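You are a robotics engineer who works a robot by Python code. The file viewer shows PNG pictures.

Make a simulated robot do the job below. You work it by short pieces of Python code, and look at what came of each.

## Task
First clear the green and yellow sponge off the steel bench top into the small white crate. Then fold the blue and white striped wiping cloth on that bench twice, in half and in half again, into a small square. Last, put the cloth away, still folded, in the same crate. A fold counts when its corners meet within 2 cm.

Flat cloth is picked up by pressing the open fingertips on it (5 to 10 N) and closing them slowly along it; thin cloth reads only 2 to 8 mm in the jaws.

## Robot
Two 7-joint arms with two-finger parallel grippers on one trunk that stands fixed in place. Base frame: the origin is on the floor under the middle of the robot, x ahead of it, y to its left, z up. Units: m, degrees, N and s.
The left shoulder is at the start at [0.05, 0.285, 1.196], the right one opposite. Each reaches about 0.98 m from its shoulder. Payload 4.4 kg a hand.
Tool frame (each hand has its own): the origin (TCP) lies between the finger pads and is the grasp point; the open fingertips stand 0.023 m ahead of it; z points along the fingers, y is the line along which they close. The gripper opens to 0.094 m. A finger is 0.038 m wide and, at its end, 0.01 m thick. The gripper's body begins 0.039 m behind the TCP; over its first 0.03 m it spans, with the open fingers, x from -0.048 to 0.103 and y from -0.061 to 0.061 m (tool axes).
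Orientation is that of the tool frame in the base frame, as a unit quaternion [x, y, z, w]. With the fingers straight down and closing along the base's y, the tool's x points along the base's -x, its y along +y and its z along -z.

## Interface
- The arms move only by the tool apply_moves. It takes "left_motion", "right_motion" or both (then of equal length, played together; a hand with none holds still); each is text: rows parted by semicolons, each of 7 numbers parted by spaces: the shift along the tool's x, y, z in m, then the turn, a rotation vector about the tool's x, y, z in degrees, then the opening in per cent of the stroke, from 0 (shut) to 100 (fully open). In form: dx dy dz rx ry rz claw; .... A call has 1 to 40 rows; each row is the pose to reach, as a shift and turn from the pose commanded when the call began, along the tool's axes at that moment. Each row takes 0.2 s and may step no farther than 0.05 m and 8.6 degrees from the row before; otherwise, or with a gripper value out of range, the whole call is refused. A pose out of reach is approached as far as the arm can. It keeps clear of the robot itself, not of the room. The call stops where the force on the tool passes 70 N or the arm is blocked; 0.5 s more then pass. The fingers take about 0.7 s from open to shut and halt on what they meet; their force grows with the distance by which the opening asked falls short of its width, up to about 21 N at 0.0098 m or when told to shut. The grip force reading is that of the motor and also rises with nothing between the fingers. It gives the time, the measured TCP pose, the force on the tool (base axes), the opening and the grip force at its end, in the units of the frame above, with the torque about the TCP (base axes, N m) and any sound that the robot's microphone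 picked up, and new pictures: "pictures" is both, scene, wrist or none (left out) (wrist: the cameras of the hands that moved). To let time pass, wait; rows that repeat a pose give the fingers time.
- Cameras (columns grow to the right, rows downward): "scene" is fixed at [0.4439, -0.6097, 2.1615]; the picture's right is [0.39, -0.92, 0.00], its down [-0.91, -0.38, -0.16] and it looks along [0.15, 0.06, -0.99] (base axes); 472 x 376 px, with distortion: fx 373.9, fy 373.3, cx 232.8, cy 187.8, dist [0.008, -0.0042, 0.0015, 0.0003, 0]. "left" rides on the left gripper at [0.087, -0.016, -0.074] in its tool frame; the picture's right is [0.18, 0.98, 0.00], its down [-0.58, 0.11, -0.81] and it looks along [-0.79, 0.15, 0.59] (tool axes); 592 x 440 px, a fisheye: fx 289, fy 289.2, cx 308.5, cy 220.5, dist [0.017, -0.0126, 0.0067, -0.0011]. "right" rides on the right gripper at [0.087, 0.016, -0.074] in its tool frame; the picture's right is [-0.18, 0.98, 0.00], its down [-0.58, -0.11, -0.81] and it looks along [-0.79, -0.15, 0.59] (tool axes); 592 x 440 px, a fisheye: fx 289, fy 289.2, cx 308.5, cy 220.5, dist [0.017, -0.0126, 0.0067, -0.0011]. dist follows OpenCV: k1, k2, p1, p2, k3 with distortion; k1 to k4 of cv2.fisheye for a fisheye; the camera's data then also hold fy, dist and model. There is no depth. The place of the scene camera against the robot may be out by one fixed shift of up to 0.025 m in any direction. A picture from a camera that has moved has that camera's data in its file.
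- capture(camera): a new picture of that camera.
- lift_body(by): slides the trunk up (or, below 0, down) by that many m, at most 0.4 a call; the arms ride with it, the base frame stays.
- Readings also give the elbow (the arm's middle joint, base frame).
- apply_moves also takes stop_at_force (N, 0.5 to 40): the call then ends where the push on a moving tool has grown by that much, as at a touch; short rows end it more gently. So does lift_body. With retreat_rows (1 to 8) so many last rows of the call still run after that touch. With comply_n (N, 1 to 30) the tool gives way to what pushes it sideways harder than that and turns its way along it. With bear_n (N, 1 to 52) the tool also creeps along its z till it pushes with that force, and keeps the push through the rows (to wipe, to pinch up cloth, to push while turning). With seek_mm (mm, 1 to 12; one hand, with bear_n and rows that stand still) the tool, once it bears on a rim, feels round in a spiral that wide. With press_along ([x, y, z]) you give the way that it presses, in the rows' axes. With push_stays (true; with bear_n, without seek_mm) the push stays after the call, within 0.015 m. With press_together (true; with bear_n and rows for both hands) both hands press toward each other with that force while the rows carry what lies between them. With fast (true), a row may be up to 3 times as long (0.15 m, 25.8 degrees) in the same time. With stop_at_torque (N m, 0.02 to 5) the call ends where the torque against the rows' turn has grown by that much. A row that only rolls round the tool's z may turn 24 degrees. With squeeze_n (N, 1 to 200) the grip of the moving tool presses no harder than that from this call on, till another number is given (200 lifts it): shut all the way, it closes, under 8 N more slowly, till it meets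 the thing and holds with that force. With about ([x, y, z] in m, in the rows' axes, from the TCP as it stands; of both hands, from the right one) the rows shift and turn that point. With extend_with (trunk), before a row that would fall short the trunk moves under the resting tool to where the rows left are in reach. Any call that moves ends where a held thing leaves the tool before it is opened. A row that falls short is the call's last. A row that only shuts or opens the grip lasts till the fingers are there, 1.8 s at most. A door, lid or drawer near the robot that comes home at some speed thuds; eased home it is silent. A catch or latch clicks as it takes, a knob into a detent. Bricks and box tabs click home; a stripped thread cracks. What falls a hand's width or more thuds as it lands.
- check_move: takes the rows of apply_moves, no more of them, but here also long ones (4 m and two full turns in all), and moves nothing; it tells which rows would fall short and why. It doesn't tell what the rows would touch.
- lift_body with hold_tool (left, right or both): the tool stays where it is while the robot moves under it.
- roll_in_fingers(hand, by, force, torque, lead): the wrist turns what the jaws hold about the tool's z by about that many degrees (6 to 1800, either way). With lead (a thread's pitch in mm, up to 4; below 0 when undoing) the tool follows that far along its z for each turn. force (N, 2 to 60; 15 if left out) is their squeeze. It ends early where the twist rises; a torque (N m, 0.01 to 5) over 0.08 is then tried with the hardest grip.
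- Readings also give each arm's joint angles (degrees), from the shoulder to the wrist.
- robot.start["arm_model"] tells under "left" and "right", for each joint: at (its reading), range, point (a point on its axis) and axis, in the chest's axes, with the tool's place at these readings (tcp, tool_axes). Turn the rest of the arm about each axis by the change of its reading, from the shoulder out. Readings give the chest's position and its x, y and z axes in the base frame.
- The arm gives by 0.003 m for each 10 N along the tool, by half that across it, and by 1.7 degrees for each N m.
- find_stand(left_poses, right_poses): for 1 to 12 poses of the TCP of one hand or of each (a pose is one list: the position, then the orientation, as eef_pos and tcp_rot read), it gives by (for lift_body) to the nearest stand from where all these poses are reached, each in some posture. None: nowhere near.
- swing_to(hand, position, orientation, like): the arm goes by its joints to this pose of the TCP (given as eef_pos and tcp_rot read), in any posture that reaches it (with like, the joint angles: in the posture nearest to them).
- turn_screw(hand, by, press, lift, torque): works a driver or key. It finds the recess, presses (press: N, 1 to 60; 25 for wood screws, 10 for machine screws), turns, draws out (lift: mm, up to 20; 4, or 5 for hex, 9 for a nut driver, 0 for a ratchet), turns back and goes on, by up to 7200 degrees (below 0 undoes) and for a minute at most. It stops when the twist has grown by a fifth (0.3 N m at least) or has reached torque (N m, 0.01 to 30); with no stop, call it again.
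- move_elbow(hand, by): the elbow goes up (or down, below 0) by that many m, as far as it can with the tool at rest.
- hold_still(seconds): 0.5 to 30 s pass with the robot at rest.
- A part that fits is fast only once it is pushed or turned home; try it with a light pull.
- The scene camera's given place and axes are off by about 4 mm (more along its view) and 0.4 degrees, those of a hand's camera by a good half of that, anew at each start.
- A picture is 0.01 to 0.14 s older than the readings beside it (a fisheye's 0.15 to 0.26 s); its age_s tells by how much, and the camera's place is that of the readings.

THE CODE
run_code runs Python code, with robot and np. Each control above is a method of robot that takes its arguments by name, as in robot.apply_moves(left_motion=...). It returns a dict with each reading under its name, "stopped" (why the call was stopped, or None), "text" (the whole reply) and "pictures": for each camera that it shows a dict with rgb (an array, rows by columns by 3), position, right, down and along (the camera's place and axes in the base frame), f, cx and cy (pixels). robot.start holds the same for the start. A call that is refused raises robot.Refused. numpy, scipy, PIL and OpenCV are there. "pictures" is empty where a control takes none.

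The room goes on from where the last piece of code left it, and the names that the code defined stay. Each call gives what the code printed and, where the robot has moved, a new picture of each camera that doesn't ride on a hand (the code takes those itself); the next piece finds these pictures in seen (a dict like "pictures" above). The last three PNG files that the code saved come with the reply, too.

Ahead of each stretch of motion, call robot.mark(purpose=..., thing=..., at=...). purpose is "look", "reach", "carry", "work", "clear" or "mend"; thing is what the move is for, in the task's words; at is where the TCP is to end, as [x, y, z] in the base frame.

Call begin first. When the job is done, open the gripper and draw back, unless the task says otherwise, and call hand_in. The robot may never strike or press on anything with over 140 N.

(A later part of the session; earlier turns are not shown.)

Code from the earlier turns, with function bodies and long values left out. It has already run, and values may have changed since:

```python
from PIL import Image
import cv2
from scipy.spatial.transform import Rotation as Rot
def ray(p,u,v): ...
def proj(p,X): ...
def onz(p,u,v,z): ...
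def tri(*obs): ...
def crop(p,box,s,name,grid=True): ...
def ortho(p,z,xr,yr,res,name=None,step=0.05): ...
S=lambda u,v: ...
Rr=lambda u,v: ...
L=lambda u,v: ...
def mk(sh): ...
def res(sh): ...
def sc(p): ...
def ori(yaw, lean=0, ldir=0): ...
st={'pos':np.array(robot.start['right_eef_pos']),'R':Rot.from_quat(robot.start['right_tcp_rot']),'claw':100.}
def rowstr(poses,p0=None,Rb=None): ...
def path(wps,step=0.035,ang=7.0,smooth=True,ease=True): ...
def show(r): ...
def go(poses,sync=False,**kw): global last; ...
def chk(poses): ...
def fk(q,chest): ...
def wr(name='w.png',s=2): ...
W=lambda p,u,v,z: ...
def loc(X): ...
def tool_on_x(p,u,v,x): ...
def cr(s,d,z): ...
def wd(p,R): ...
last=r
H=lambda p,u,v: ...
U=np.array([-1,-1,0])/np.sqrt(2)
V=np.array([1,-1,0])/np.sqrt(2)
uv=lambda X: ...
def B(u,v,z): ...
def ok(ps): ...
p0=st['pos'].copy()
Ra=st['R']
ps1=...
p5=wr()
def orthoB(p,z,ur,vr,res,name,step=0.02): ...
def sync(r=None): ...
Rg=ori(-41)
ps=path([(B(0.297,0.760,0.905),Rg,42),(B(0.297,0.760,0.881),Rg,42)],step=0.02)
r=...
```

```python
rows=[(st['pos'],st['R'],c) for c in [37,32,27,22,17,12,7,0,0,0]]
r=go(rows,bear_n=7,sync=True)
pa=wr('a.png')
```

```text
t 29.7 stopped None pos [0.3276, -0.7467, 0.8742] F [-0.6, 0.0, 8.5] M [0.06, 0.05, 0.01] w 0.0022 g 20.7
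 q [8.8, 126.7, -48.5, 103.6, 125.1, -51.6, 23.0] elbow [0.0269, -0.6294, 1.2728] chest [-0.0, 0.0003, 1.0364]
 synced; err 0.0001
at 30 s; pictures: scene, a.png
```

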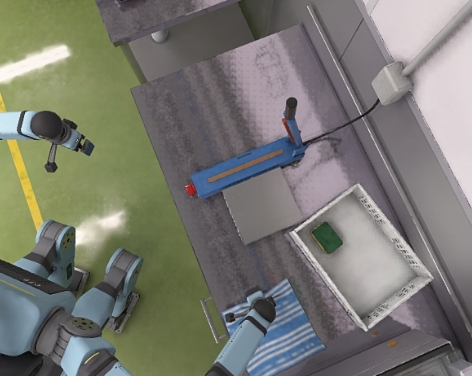

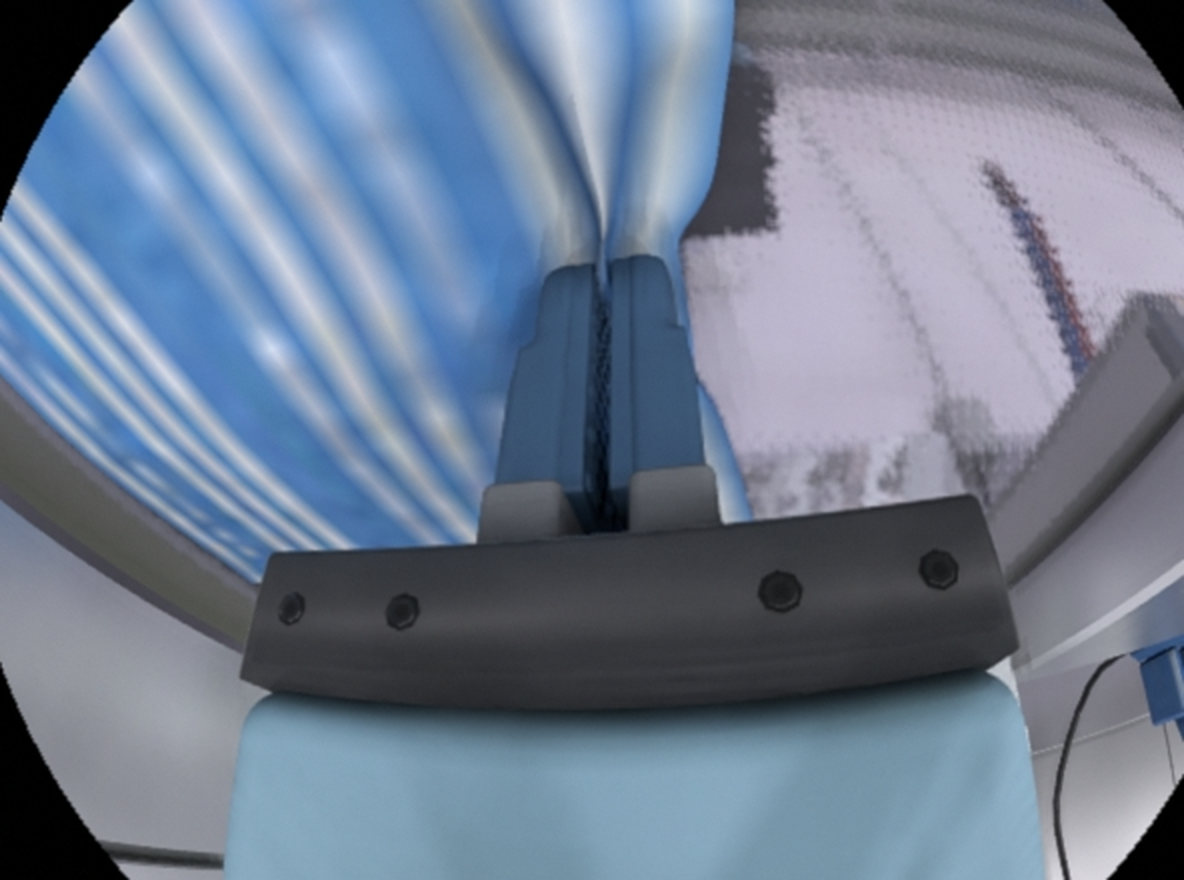

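```python
robot.mark(purpose='work',thing='blue and white striped wiping cloth',at=list(B(0.197,0.768,0.888)))
ps=path([(B(0.290,0.7605,0.884),Rg,0),(B(0.25,0.764,0.888),Rg,0),(B(0.195,0.768,0.890),Rg,0)],step=0.014)
print(len(ps))
if ok(ps):
    r=go(ps,sync=True)
pa=wr('a.png')
def scn(name='b.png',ur=(0.08,0.6),vr=(0.56,1.0),z=0.853):
    p=sc(robot.capture(camera='scene')['pictures']['scene']); orthoB(p,z,ur,vr,0.0005,name); return p
sa=scn()
orthoB(pa,0.852,(0.08,0.6),(0.56,1.0),0.0005,'c.png')
```

```text
9
t 31.8 stopped None pos [0.4043, -0.6831, 0.8881] F [-0.3, 1.2, 0.8] M [-0.01, -0.03, -0.01] w 0.0022 g 21.1
 q [-2.0, 125.7, -30.7, 104.6, 123.6, -54.9, 35.0] elbow [0.0752, -0.6334, 1.27] chest [0.0005, 0.0003, 1.0347]
 synced; err 0.003
at 32 s; pictures: scene, a.png, b.png, c.png
```

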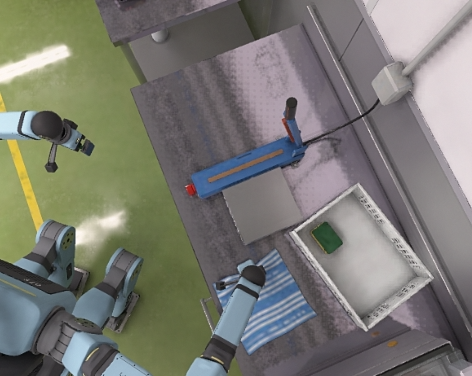

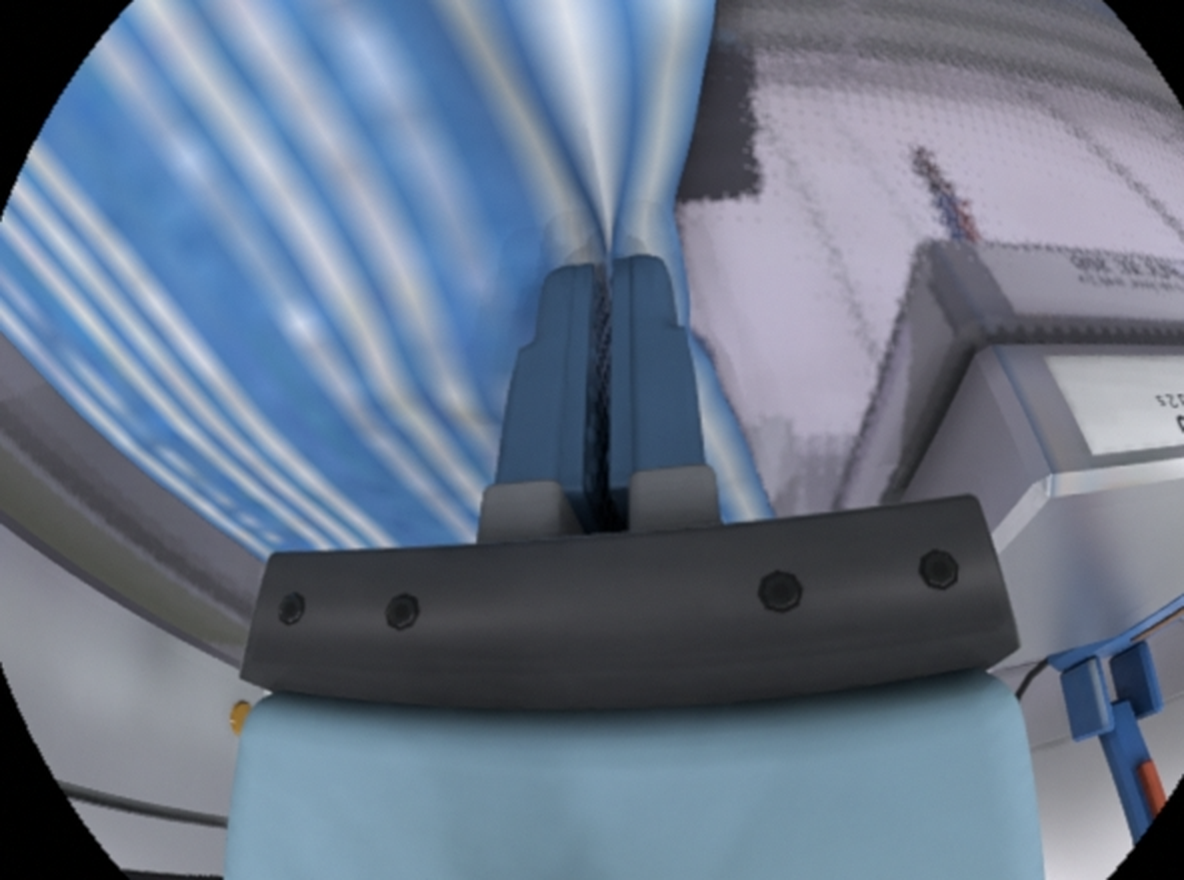

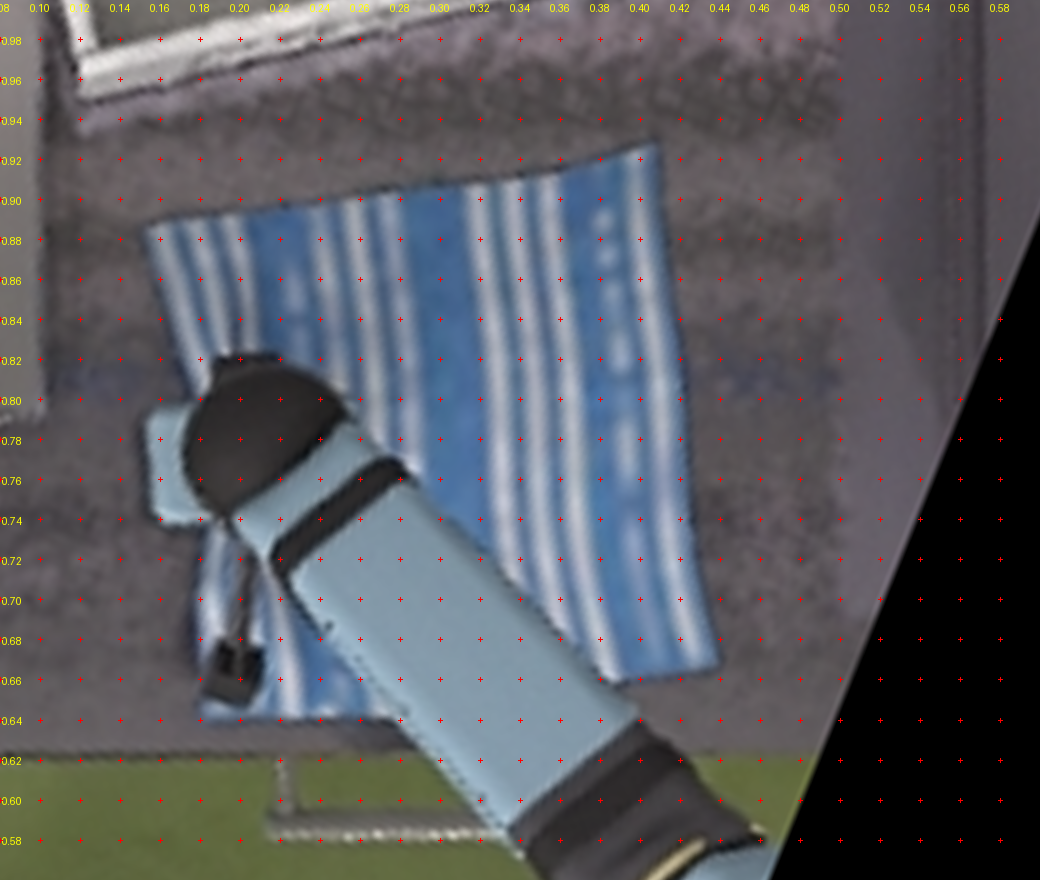

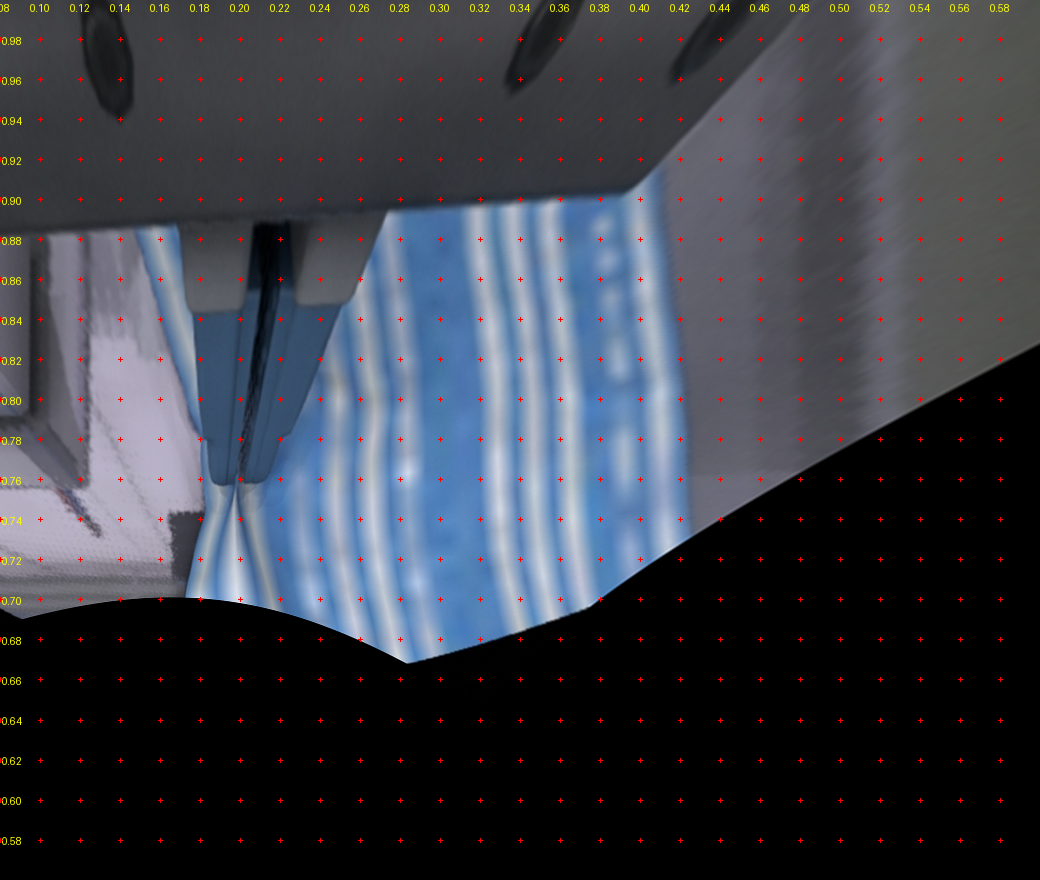

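```python
def tipose(u,v,h,yaw,lean,ldir,c=0):
    R=ori(yaw,lean,ldir); return (B(u,v,0.851+h)-0.023*R.apply([0,0,1]),R,c)
robot.mark(purpose='work',thing='blue and white striped wiping cloth',at=list(tipose(0.393,0.795,0.01,-38,33,52)[0]))
wps=[tipose(0.207,0.770,0.05,-40,12,52),tipose(0.243,0.775,0.088,-39,32,52),tipose(0.295,0.782,0.102,-38,55,52)]
ps=path(wps,step=0.016,ang=6)
print(len(ps),uv(ps[-1][0]-0.162*ps[-1][1].apply([0,0,1])))
if ok(ps):
    r=go(ps); print(uv(r['right_elbow']))
pa=wr('a.png'); sa=scn()
```

```text
11 (0.4454, 0.8005, 1.0591)
t 34.6 stopped None pos [0.3316, -0.7751, 0.9655] F [-0.4, -0.5, 1.2] M [-0.03, 0.03, 0.0] w 0.0022 g 21.0
 q [64.4, 114.7, -75.5, 85.7, 157.3, -77.3, -1.2] elbow [-0.0918, -0.6745, 1.1103] chest [-0.0009, -0.0006, 1.0371]
(0.5419, 0.412, 1.1103)
at 35 s; pictures: scene, a.png, b.png
```

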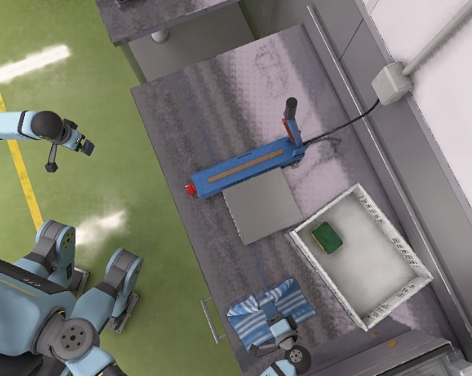

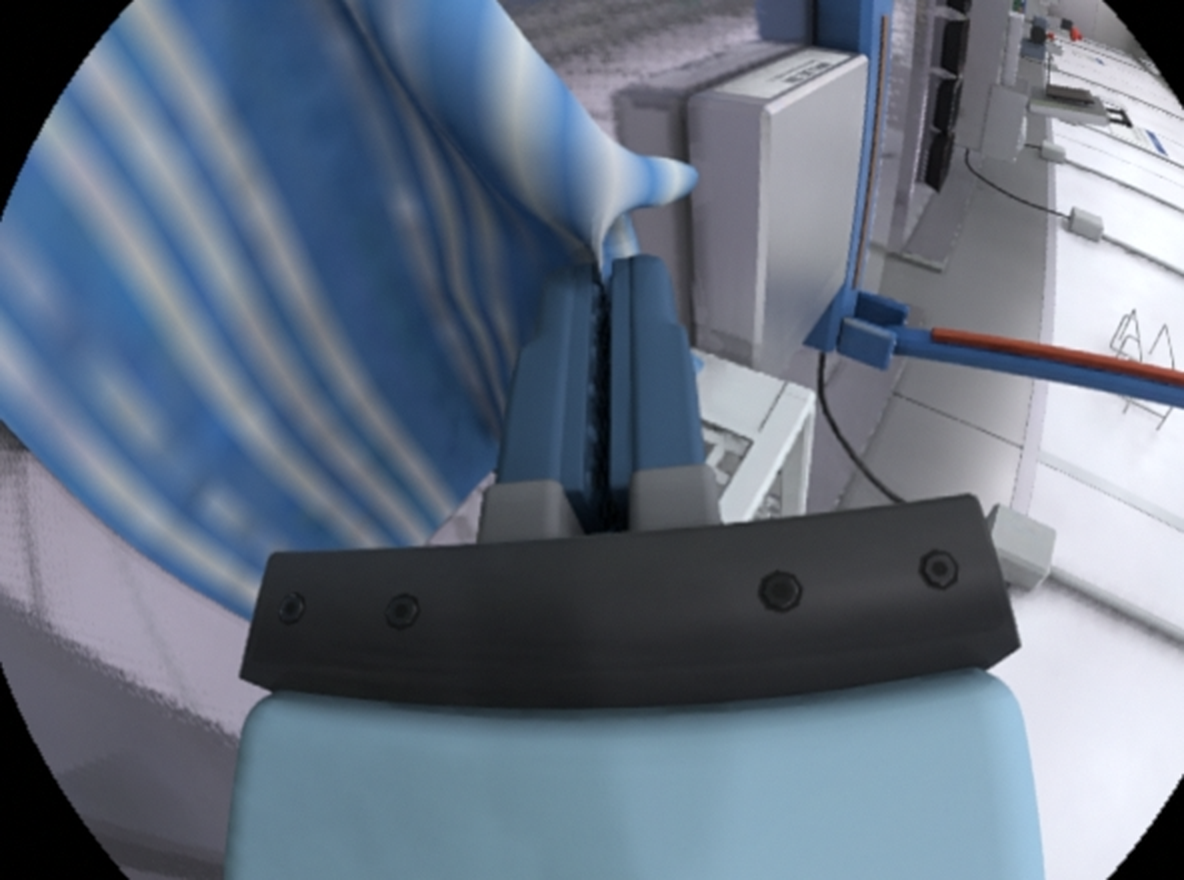

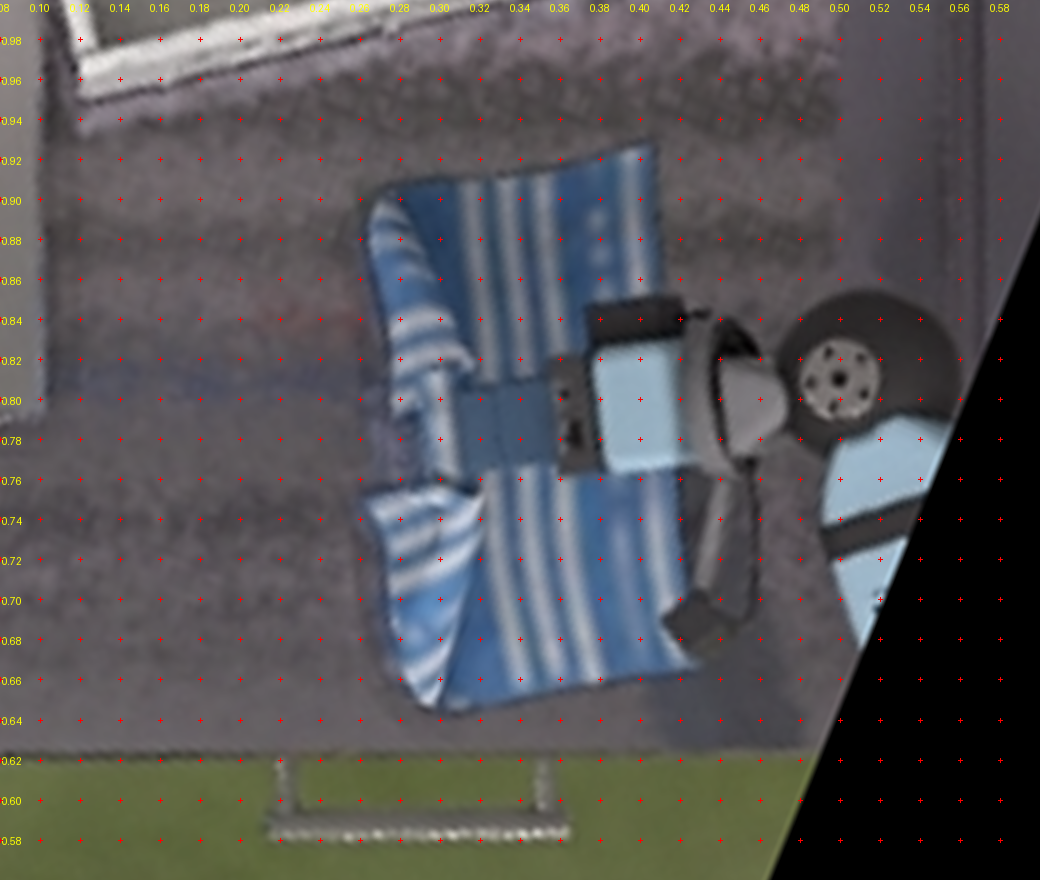

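```python
imgs=[robot.capture(camera='scene')['pictures']['scene']['rgb'].astype(float) for _ in range(4)]
q=dict(sa); q['rgb']=np.mean(imgs,0).astype(np.uint8)
crop(q,(220,270,325,360),11,'a.png')
crop(pa,(160,0,380,160),5,'b.png')
o,d=ray(pa,347.5,87.5)
for t in np.arange(0.1,0.22,0.02): print(round(t,2),uv(o+t*d),proj(sa,o+t*d).round(1))
```

```text
0.1 (0.2955, 0.742, 0.974) [[254.7 309.8]]
0.12 (0.2795, 0.7496, 0.9647) [[254.8 303.4]]
0.14 (0.2635, 0.7572, 0.9554) [[254.8 297.1]]
0.16 (0.2476, 0.7648, 0.9461) [[254.9 290.9]]
0.18 (0.2316, 0.7724, 0.9368) [[255.  284.9]]
0.2 (0.2156, 0.78, 0.9275) [[255.1 279. ]]
at 35 s; pictures: a.png, b.png
```

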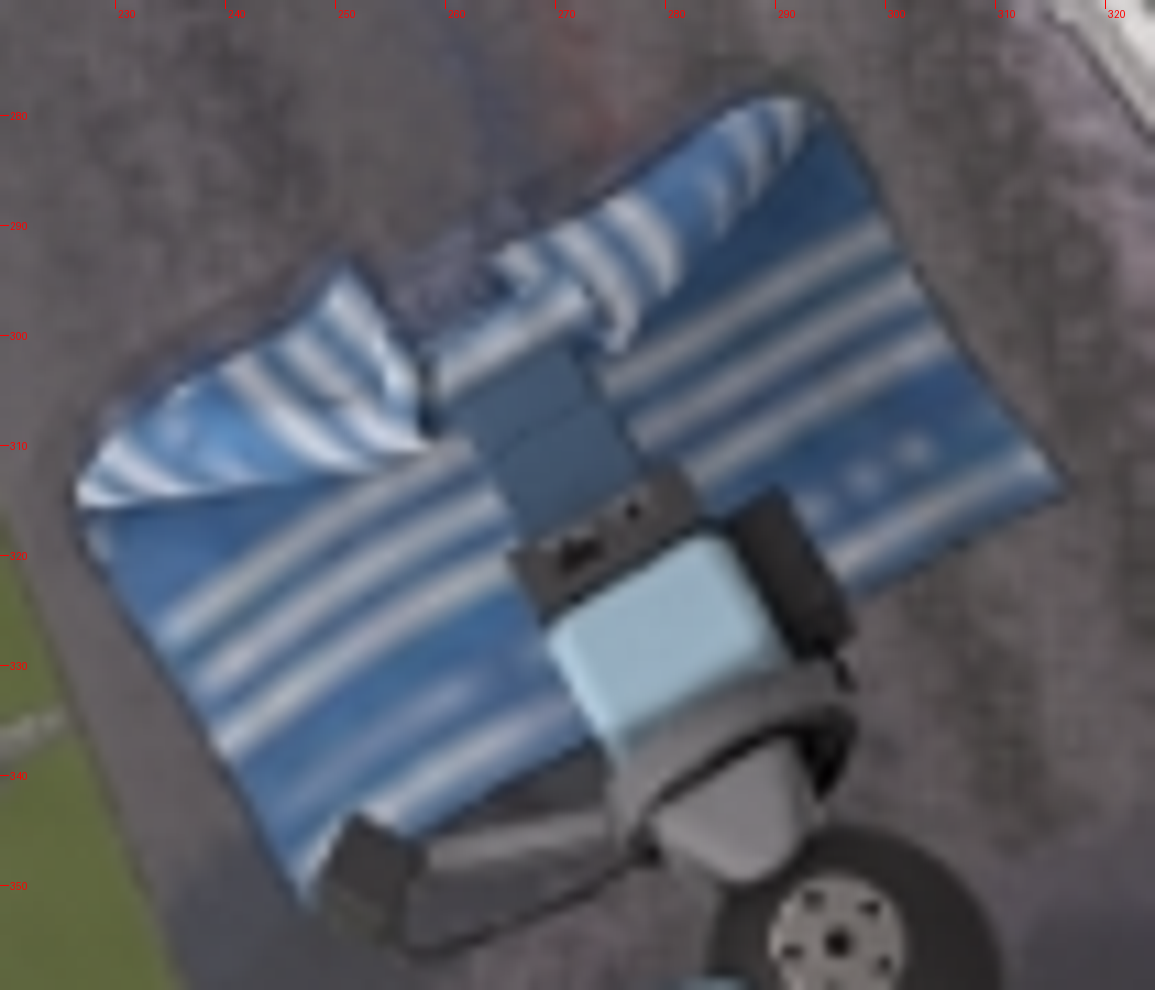

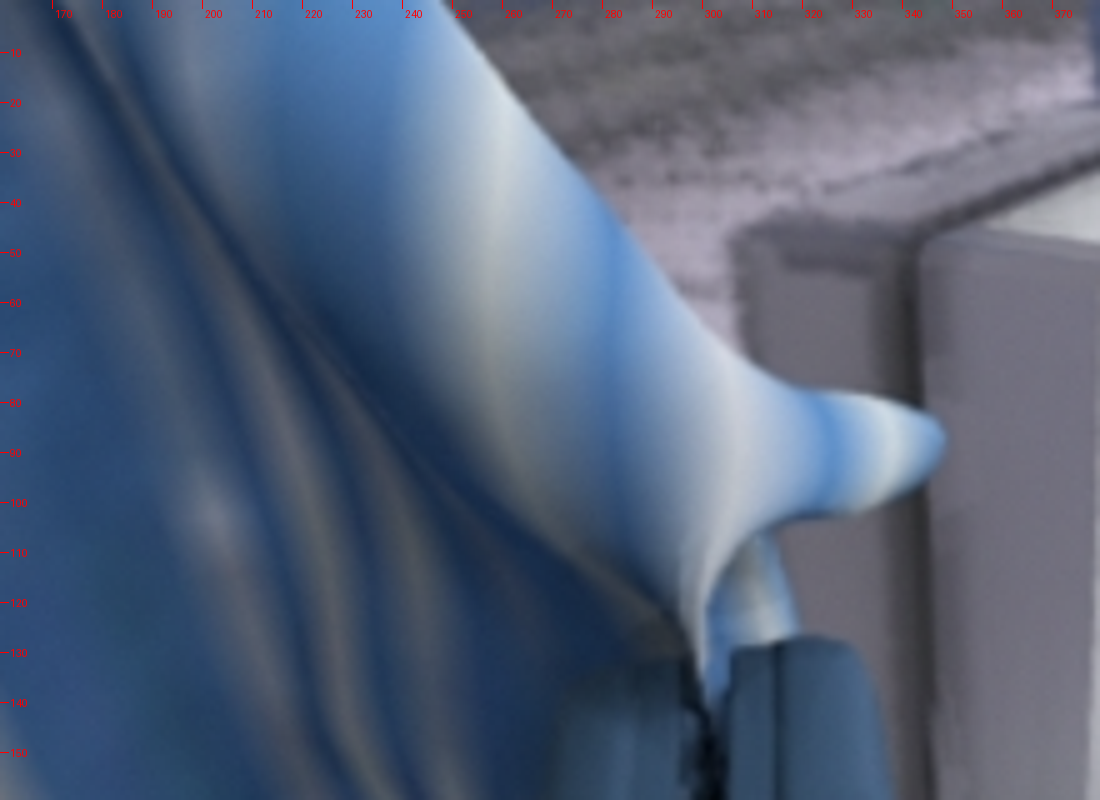

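```python
wps=[tipose(0.310,0.784,0.072,-38,45,52),tipose(0.326,0.786,0.046,-38,34,52)]
ps=path(wps,step=0.012,ang=5)
if ok(ps):
    r=go(ps); print(uv(r['right_elbow']))
def scn(name='b.png',ur=(0.12,0.52),vr=(0.60,0.96),z=0.853,res=0.0004):
    ps_=[robot.capture(camera='scene')['pictures']['scene'] for _ in range(3)]
    p=sc(ps_[0]); p['rgb']=np.mean([x['rgb'].astype(float) for x in ps_],0).astype(np.uint8)
    orthoB(p,z,ur,vr,res,name); return p
pa=wr('a.png'); sa=scn()
```

```text
t 36.4 stopped None pos [0.3165, -0.7951, 0.9146] F [-0.5, -0.4, -0.1] M [0.0, -0.02, 0.0] w 0.0022 g 20.2
 q [59.8, 114.8, -73.9, 87.9, 137.7, -74.2, 3.4] elbow [-0.0838, -0.6721, 1.1184] chest [-0.0003, -0.0018, 1.0356]
(0.5345, 0.416, 1.1184)
at 37 s; pictures: scene, a.png, b.png
```

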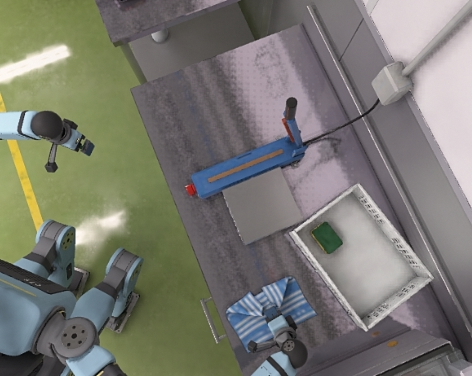

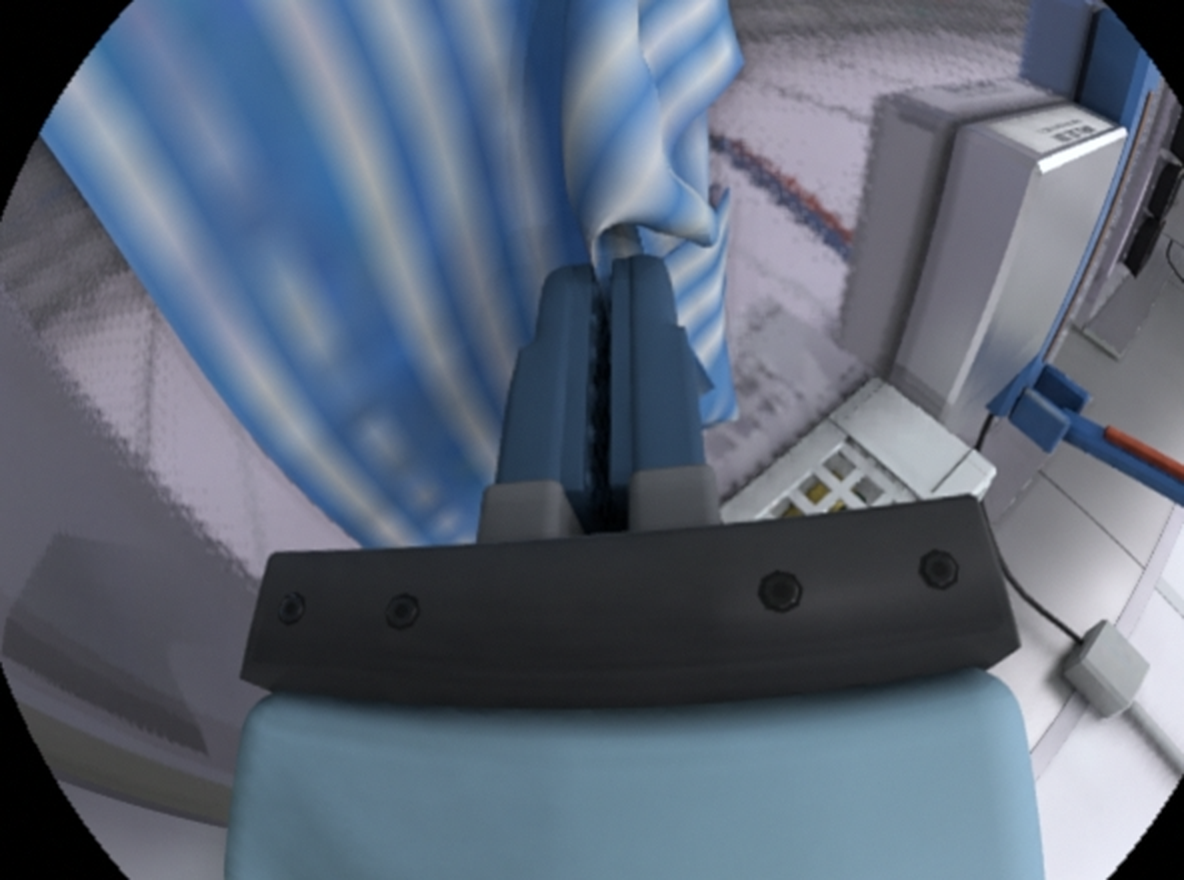

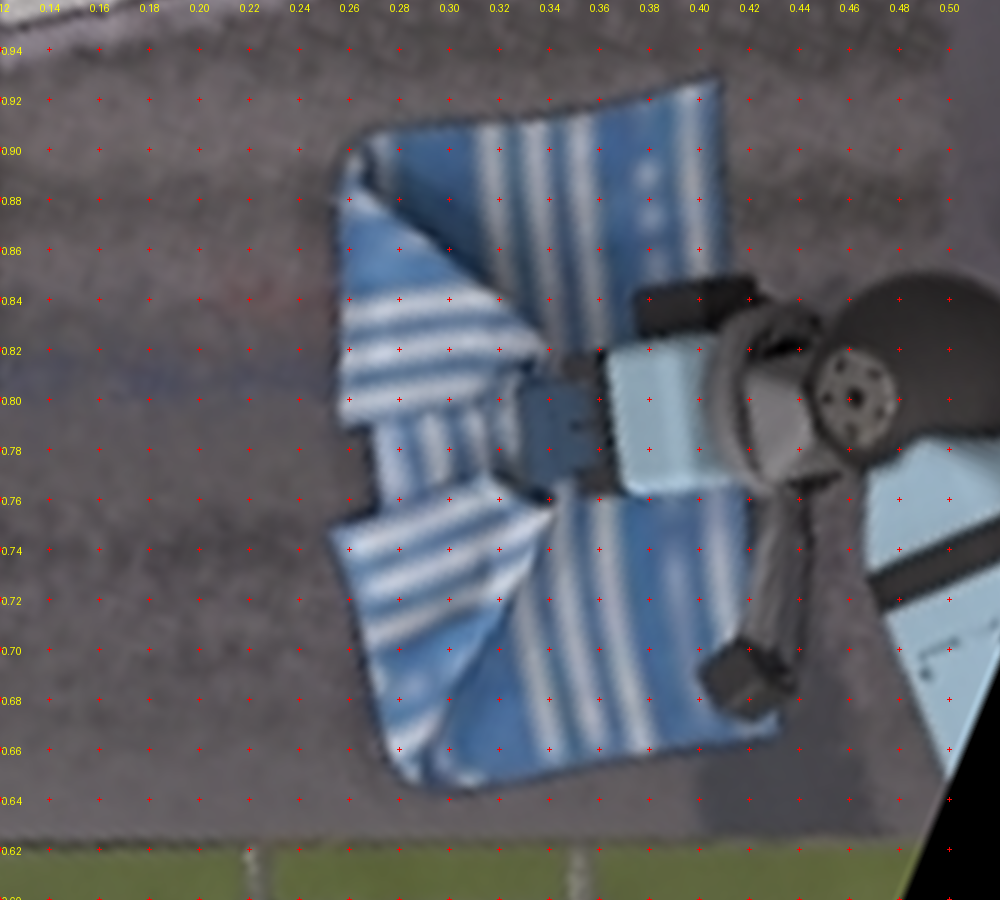

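```python
wps=[tipose(0.318,0.785,0.032,-38,27,52),tipose(0.300,0.783,0.022,-38,18,52)]
ps=path(wps,step=0.008,ang=4)
if ok(ps):
    r=go(ps); print(uv(r['right_elbow']))
pa=wr('a.png'); sa=scn()
```

```text
t 38.0 stopped None pos [0.3365, -0.7694, 0.8923] F [0.0, -0.5, -0.5] M [0.02, 0.05, 0.02] w 0.0022 g 21.1
 q [53.3, 113.1, -67.3, 95.0, 120.6, -71.3, 16.6] elbow [-0.063, -0.6797, 1.1313] chest [0.0005, 0.0, 1.0371]
(0.5252, 0.4361, 1.1313)
at 38 s; pictures: scene, a.png, b.png
```

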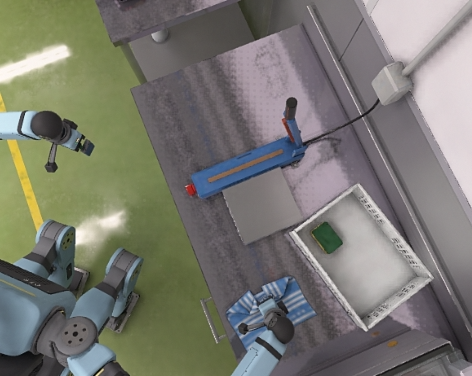

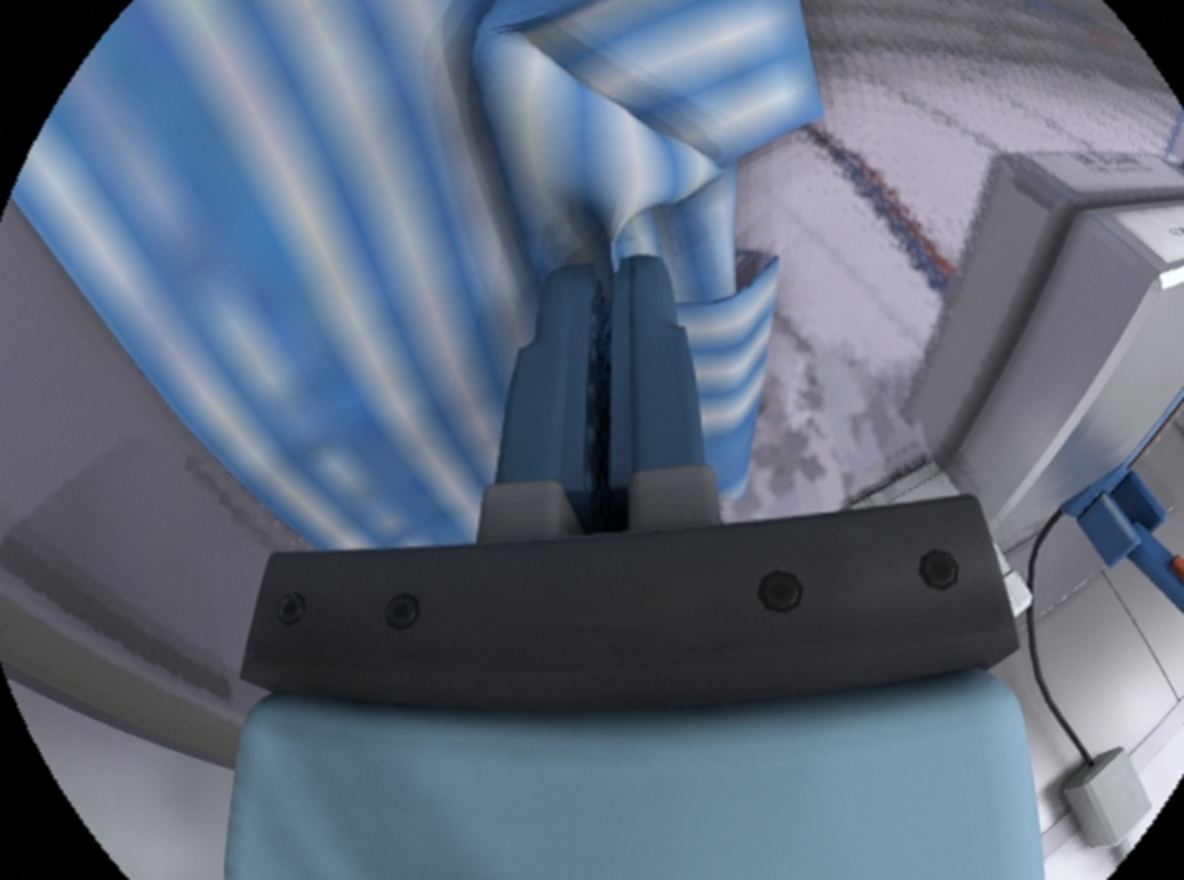

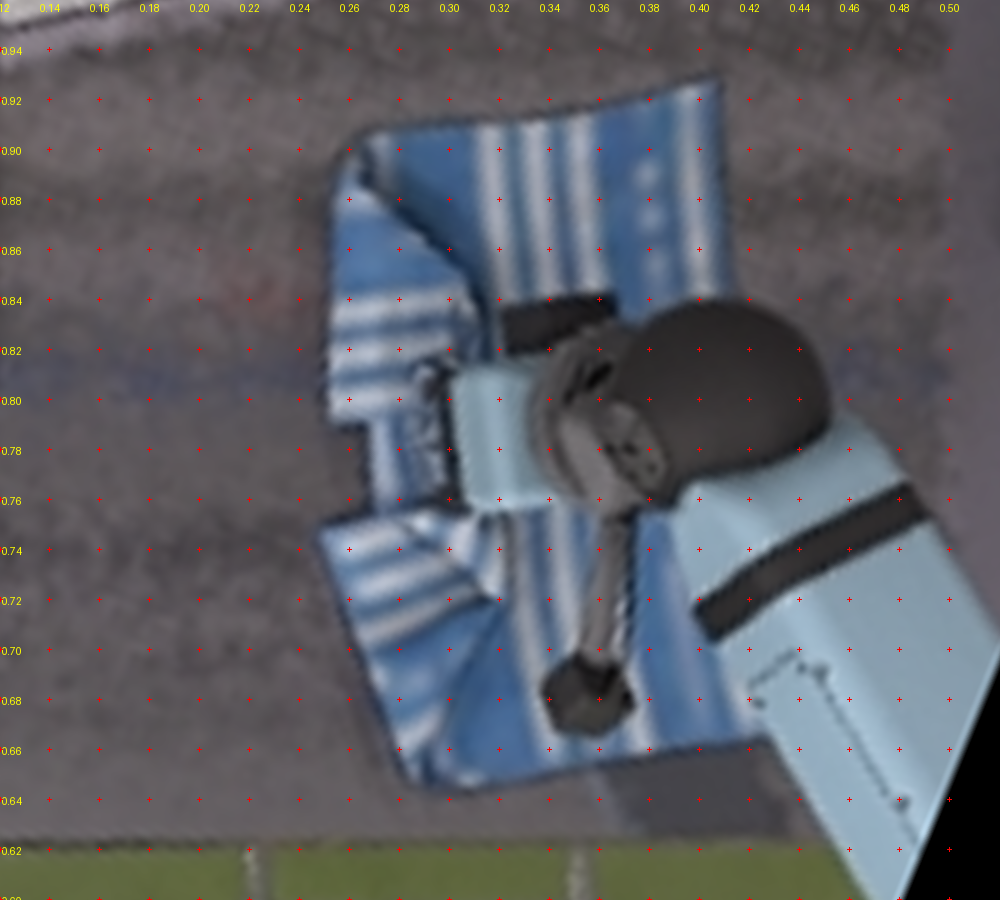

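```python
def Sx(p,u,v,z=0.853):
    m=proj(p,B(u,v,z))[0]; return (p,m[0],m[1])
for nm,w,sv in [('C',(822,117),(0.247,0.7465)),('A',(778,257),(0.251,0.7915))]:
    X,e=tri(H(pa,*w),Sx(sa,*sv)); print(nm,uv(X),e,uv(W(pa,*w,0.853)))
for z in [0.853,0.857,0.861]: print('crease',z,uv(W(pa,737,200,z)),uv(W(pa,736,280,z)))
orthoB(pa,0.853,(0.2,0.36),(0.68,0.92),0.00025,'a.png',step=0.01)
crop(pa,(300,0,440,260),4,'b.png')
```

```text
C (0.2453, 0.7448, 0.8606) [0.002, 0.002] (0.2388, 0.7462, 0.853)
A (0.2491, 0.7895, 0.8529) [0.0027, 0.0027] (0.2475, 0.7873, 0.853)
crease 0.853 (0.2617, 0.7667, 0.853) (0.2604, 0.7922, 0.853)
crease 0.857 (0.2639, 0.7643, 0.857) (0.2626, 0.7889, 0.857)
crease 0.861 (0.2661, 0.7619, 0.861) (0.2649, 0.7856, 0.861)
at 38 s; pictures: a.png, b.png
```

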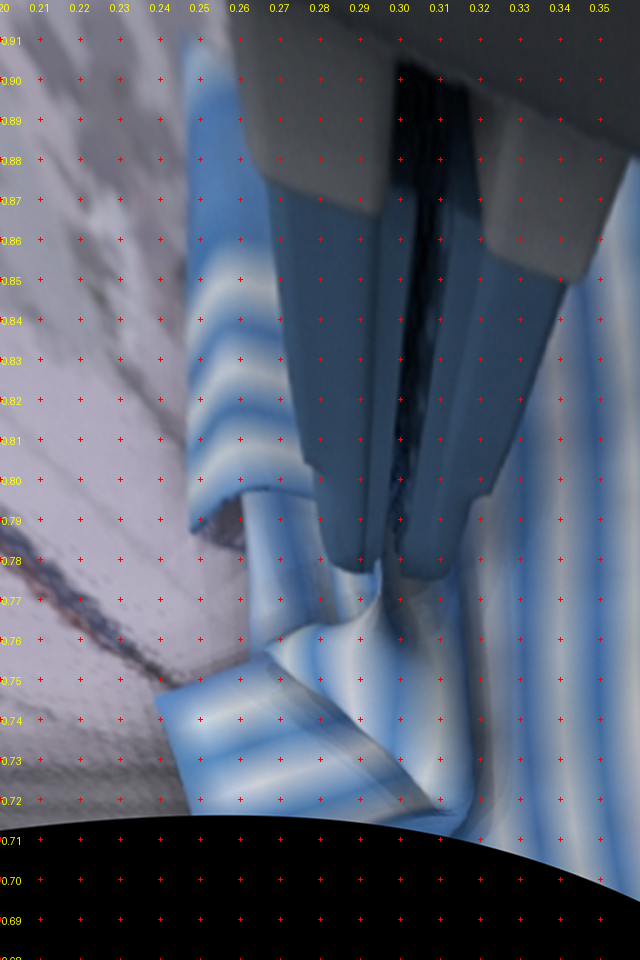

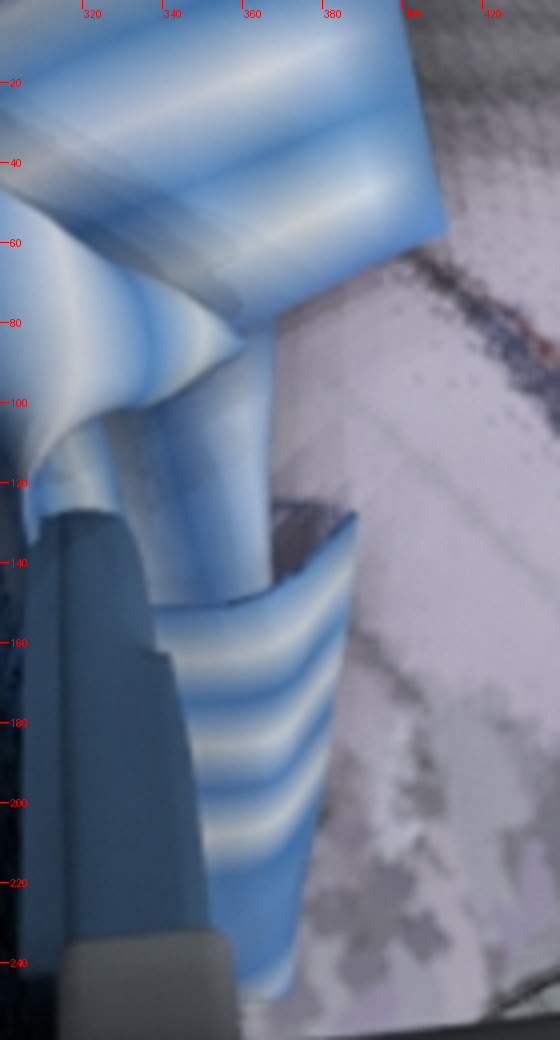

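```python
robot.mark(purpose='mend',thing='corners of the wiping cloth',at=list(B(0.246,0.768,0.875)))
p0=st['pos'].copy(); Ra=st['R']
r=go([(p0,Ra,12),(p0,Ra,24),(p0,Ra,24)])
wps=[tipose(0.303,0.783,0.05,-42,15,52,30),tipose(0.28,0.777,0.065,-85,6,52,48),tipose(0.245,0.768,0.04,-130,0,52,58)]
ps=path(wps,step=0.02,ang=8)
print(len(ps))
if ok(ps):
    r=go(ps); print(uv(r['right_elbow']))
pa=wr('a.png'); sa=scn()
orthoB(pa,0.853,(0.2,0.46),(0.63,0.94),0.0003,'c.png',step=0.01)
```

```text
t 40.0 stopped None pos [0.3363, -0.7696, 0.8924] F [0.1, 0.2, 1.1] M [0.0, -0.01, -0.03] w 0.0223 g 0.0
 q [53.3, 113.1, -67.4, 95.0, 120.7, -71.3, 16.5] elbow [-0.063, -0.6797, 1.1313] chest [0.0004, -0.0001, 1.0371]
14
t 43.7 stopped None pos [0.3693, -0.7152, 0.9128] F [-0.1, -0.1, -0.8] M [0.01, -0.01, 0.01] w 0.0546 g 0.5
 q [30.6, 113.5, -44.5, 103.9, 107.5, -74.3, 127.1] elbow [-0.0193, -0.6775, 1.1743] chest [0.0004, -0.0001, 1.0371]
(0.4927, 0.4654, 1.1743)
at 44 s; pictures: scene, a.png, b.png, c.png
```

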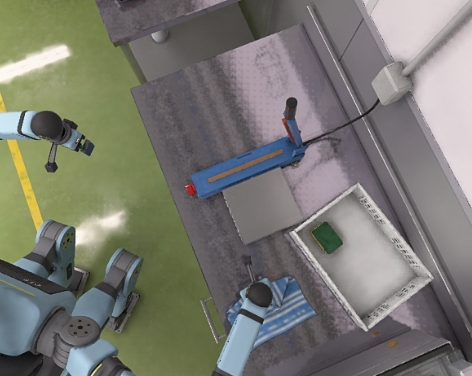

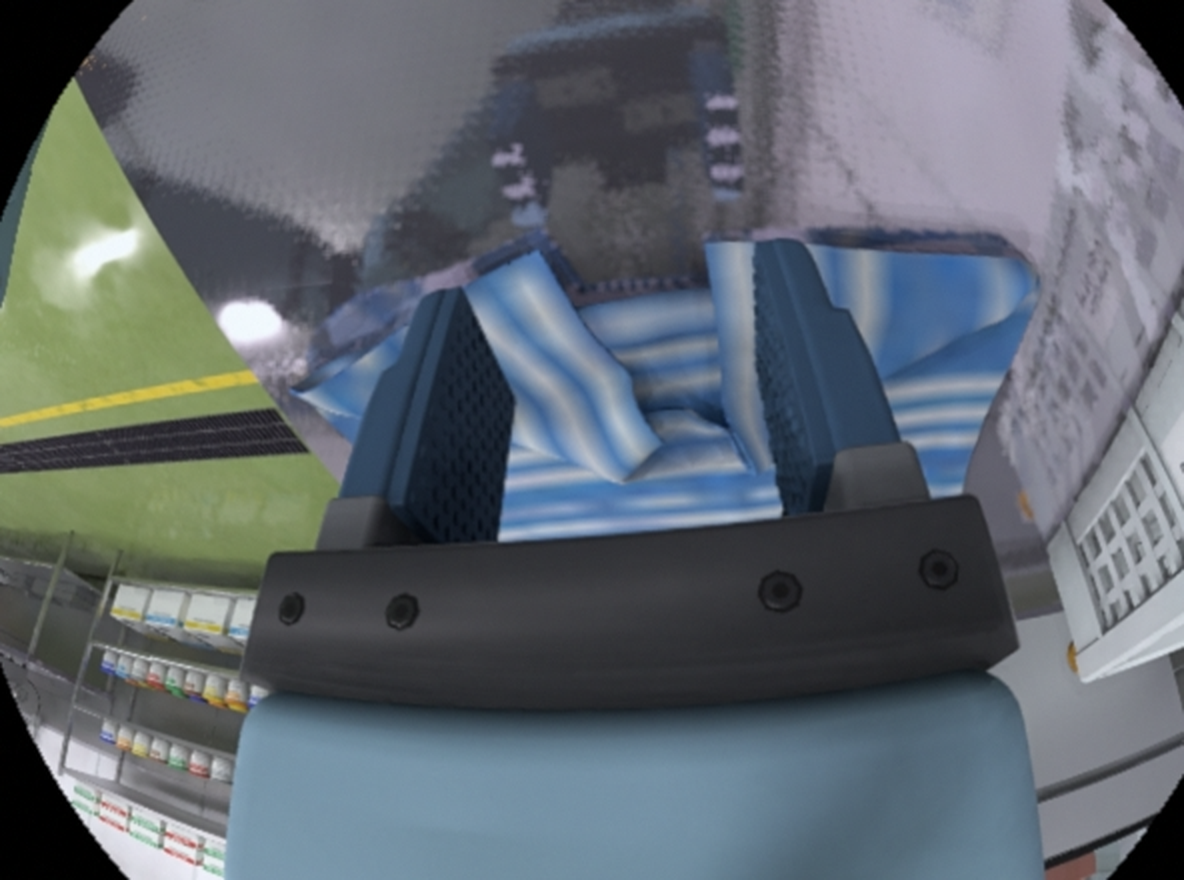

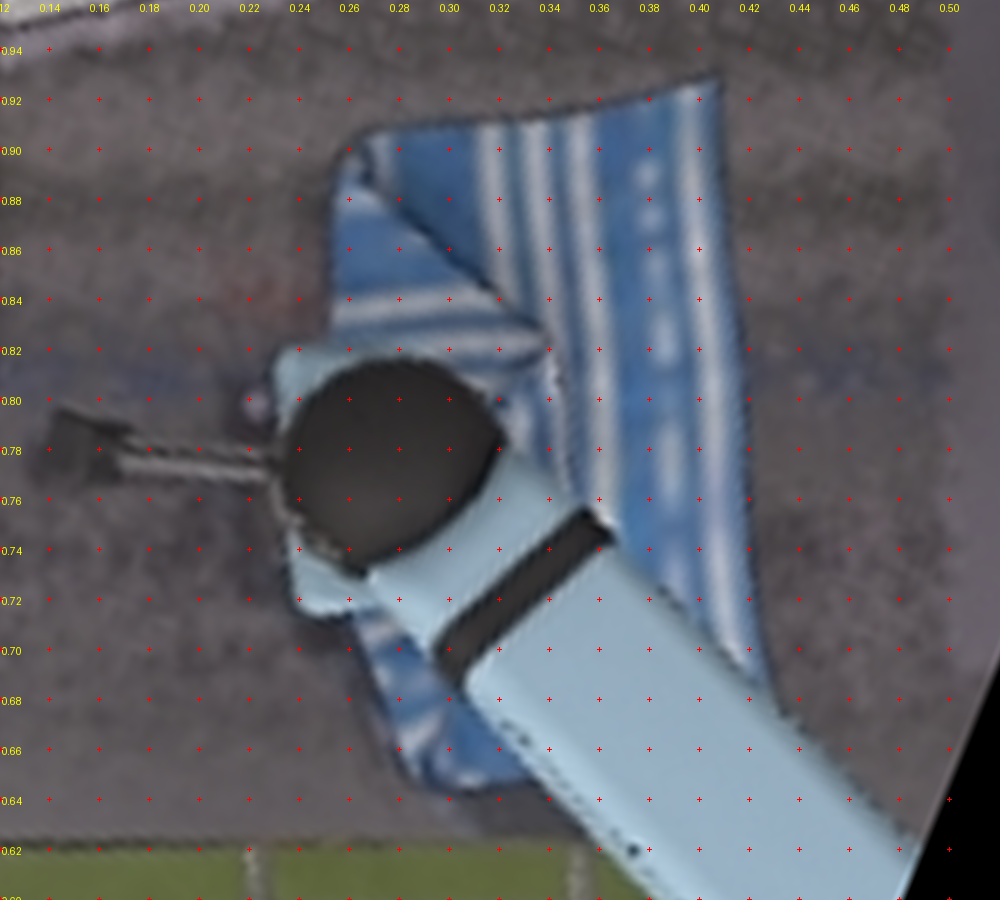

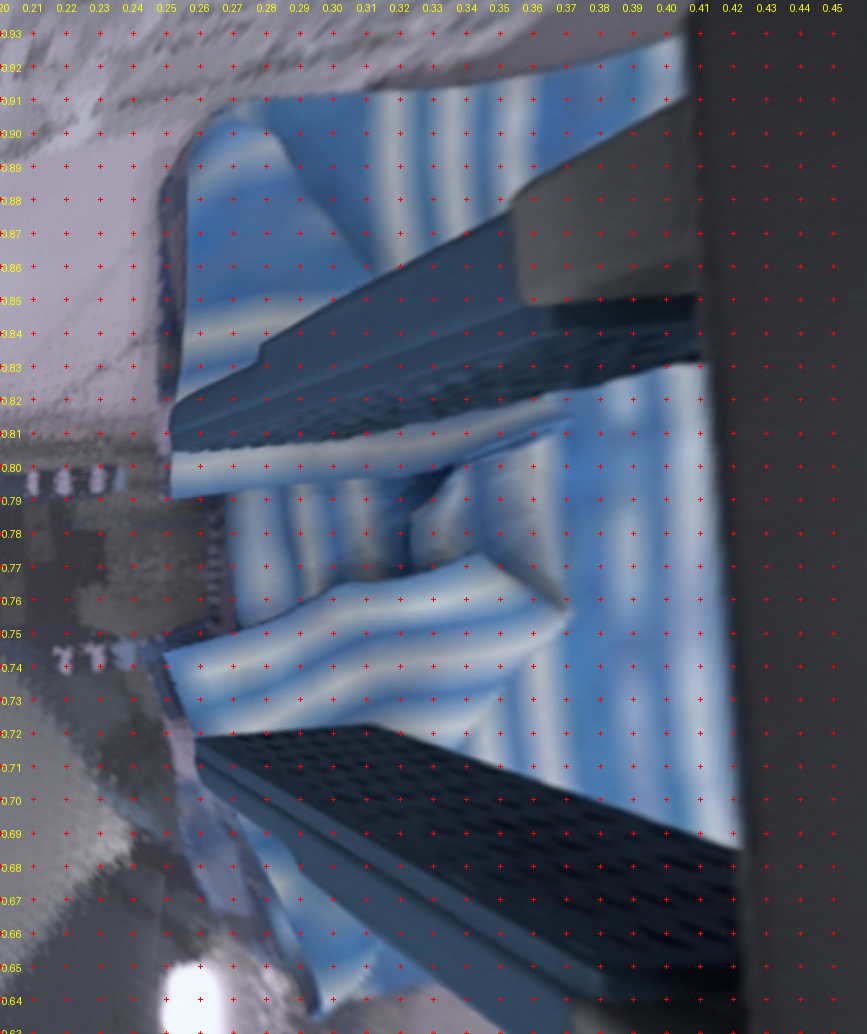

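```python
Rs_=ori(-132)
ps=path([(B(0.2465,0.7675,0.895),Rs_,58),(B(0.2465,0.7675,0.879),Rs_,58)],step=0.015)
if ok(ps):
    r=go(ps)
    r=go([(st['pos'],Rs_,58)]*4,bear_n=5,sync=True)
pa=wr('a.png')
```

```text
t 44.8 stopped None pos [0.3677, -0.7158, 0.8777] F [0.2, -0.7, -0.7] M [0.02, 0.01, 0.0] w 0.0546 g 0.0
 q [29.6, 112.2, -47.7, 104.2, 105.8, -70.1, 129.4] elbow [-0.0121, -0.6771, 1.1672] chest [0.0004, 0.0, 1.0371]
t 45.9 stopped None pos [0.3686, -0.7164, 0.8755] F [0.3, 0.1, 4.1] M [-0.02, 0.07, 0.0] w 0.0545 g 0.0
 q [29.4, 112.0, -47.8, 104.2, 105.5, -69.9, 129.5] elbow [-0.0108, -0.6791, 1.1669] chest [0.0002, 0.0003, 1.0371]
 synced; err 0.0036
at 46 s; pictures: scene, a.png
```

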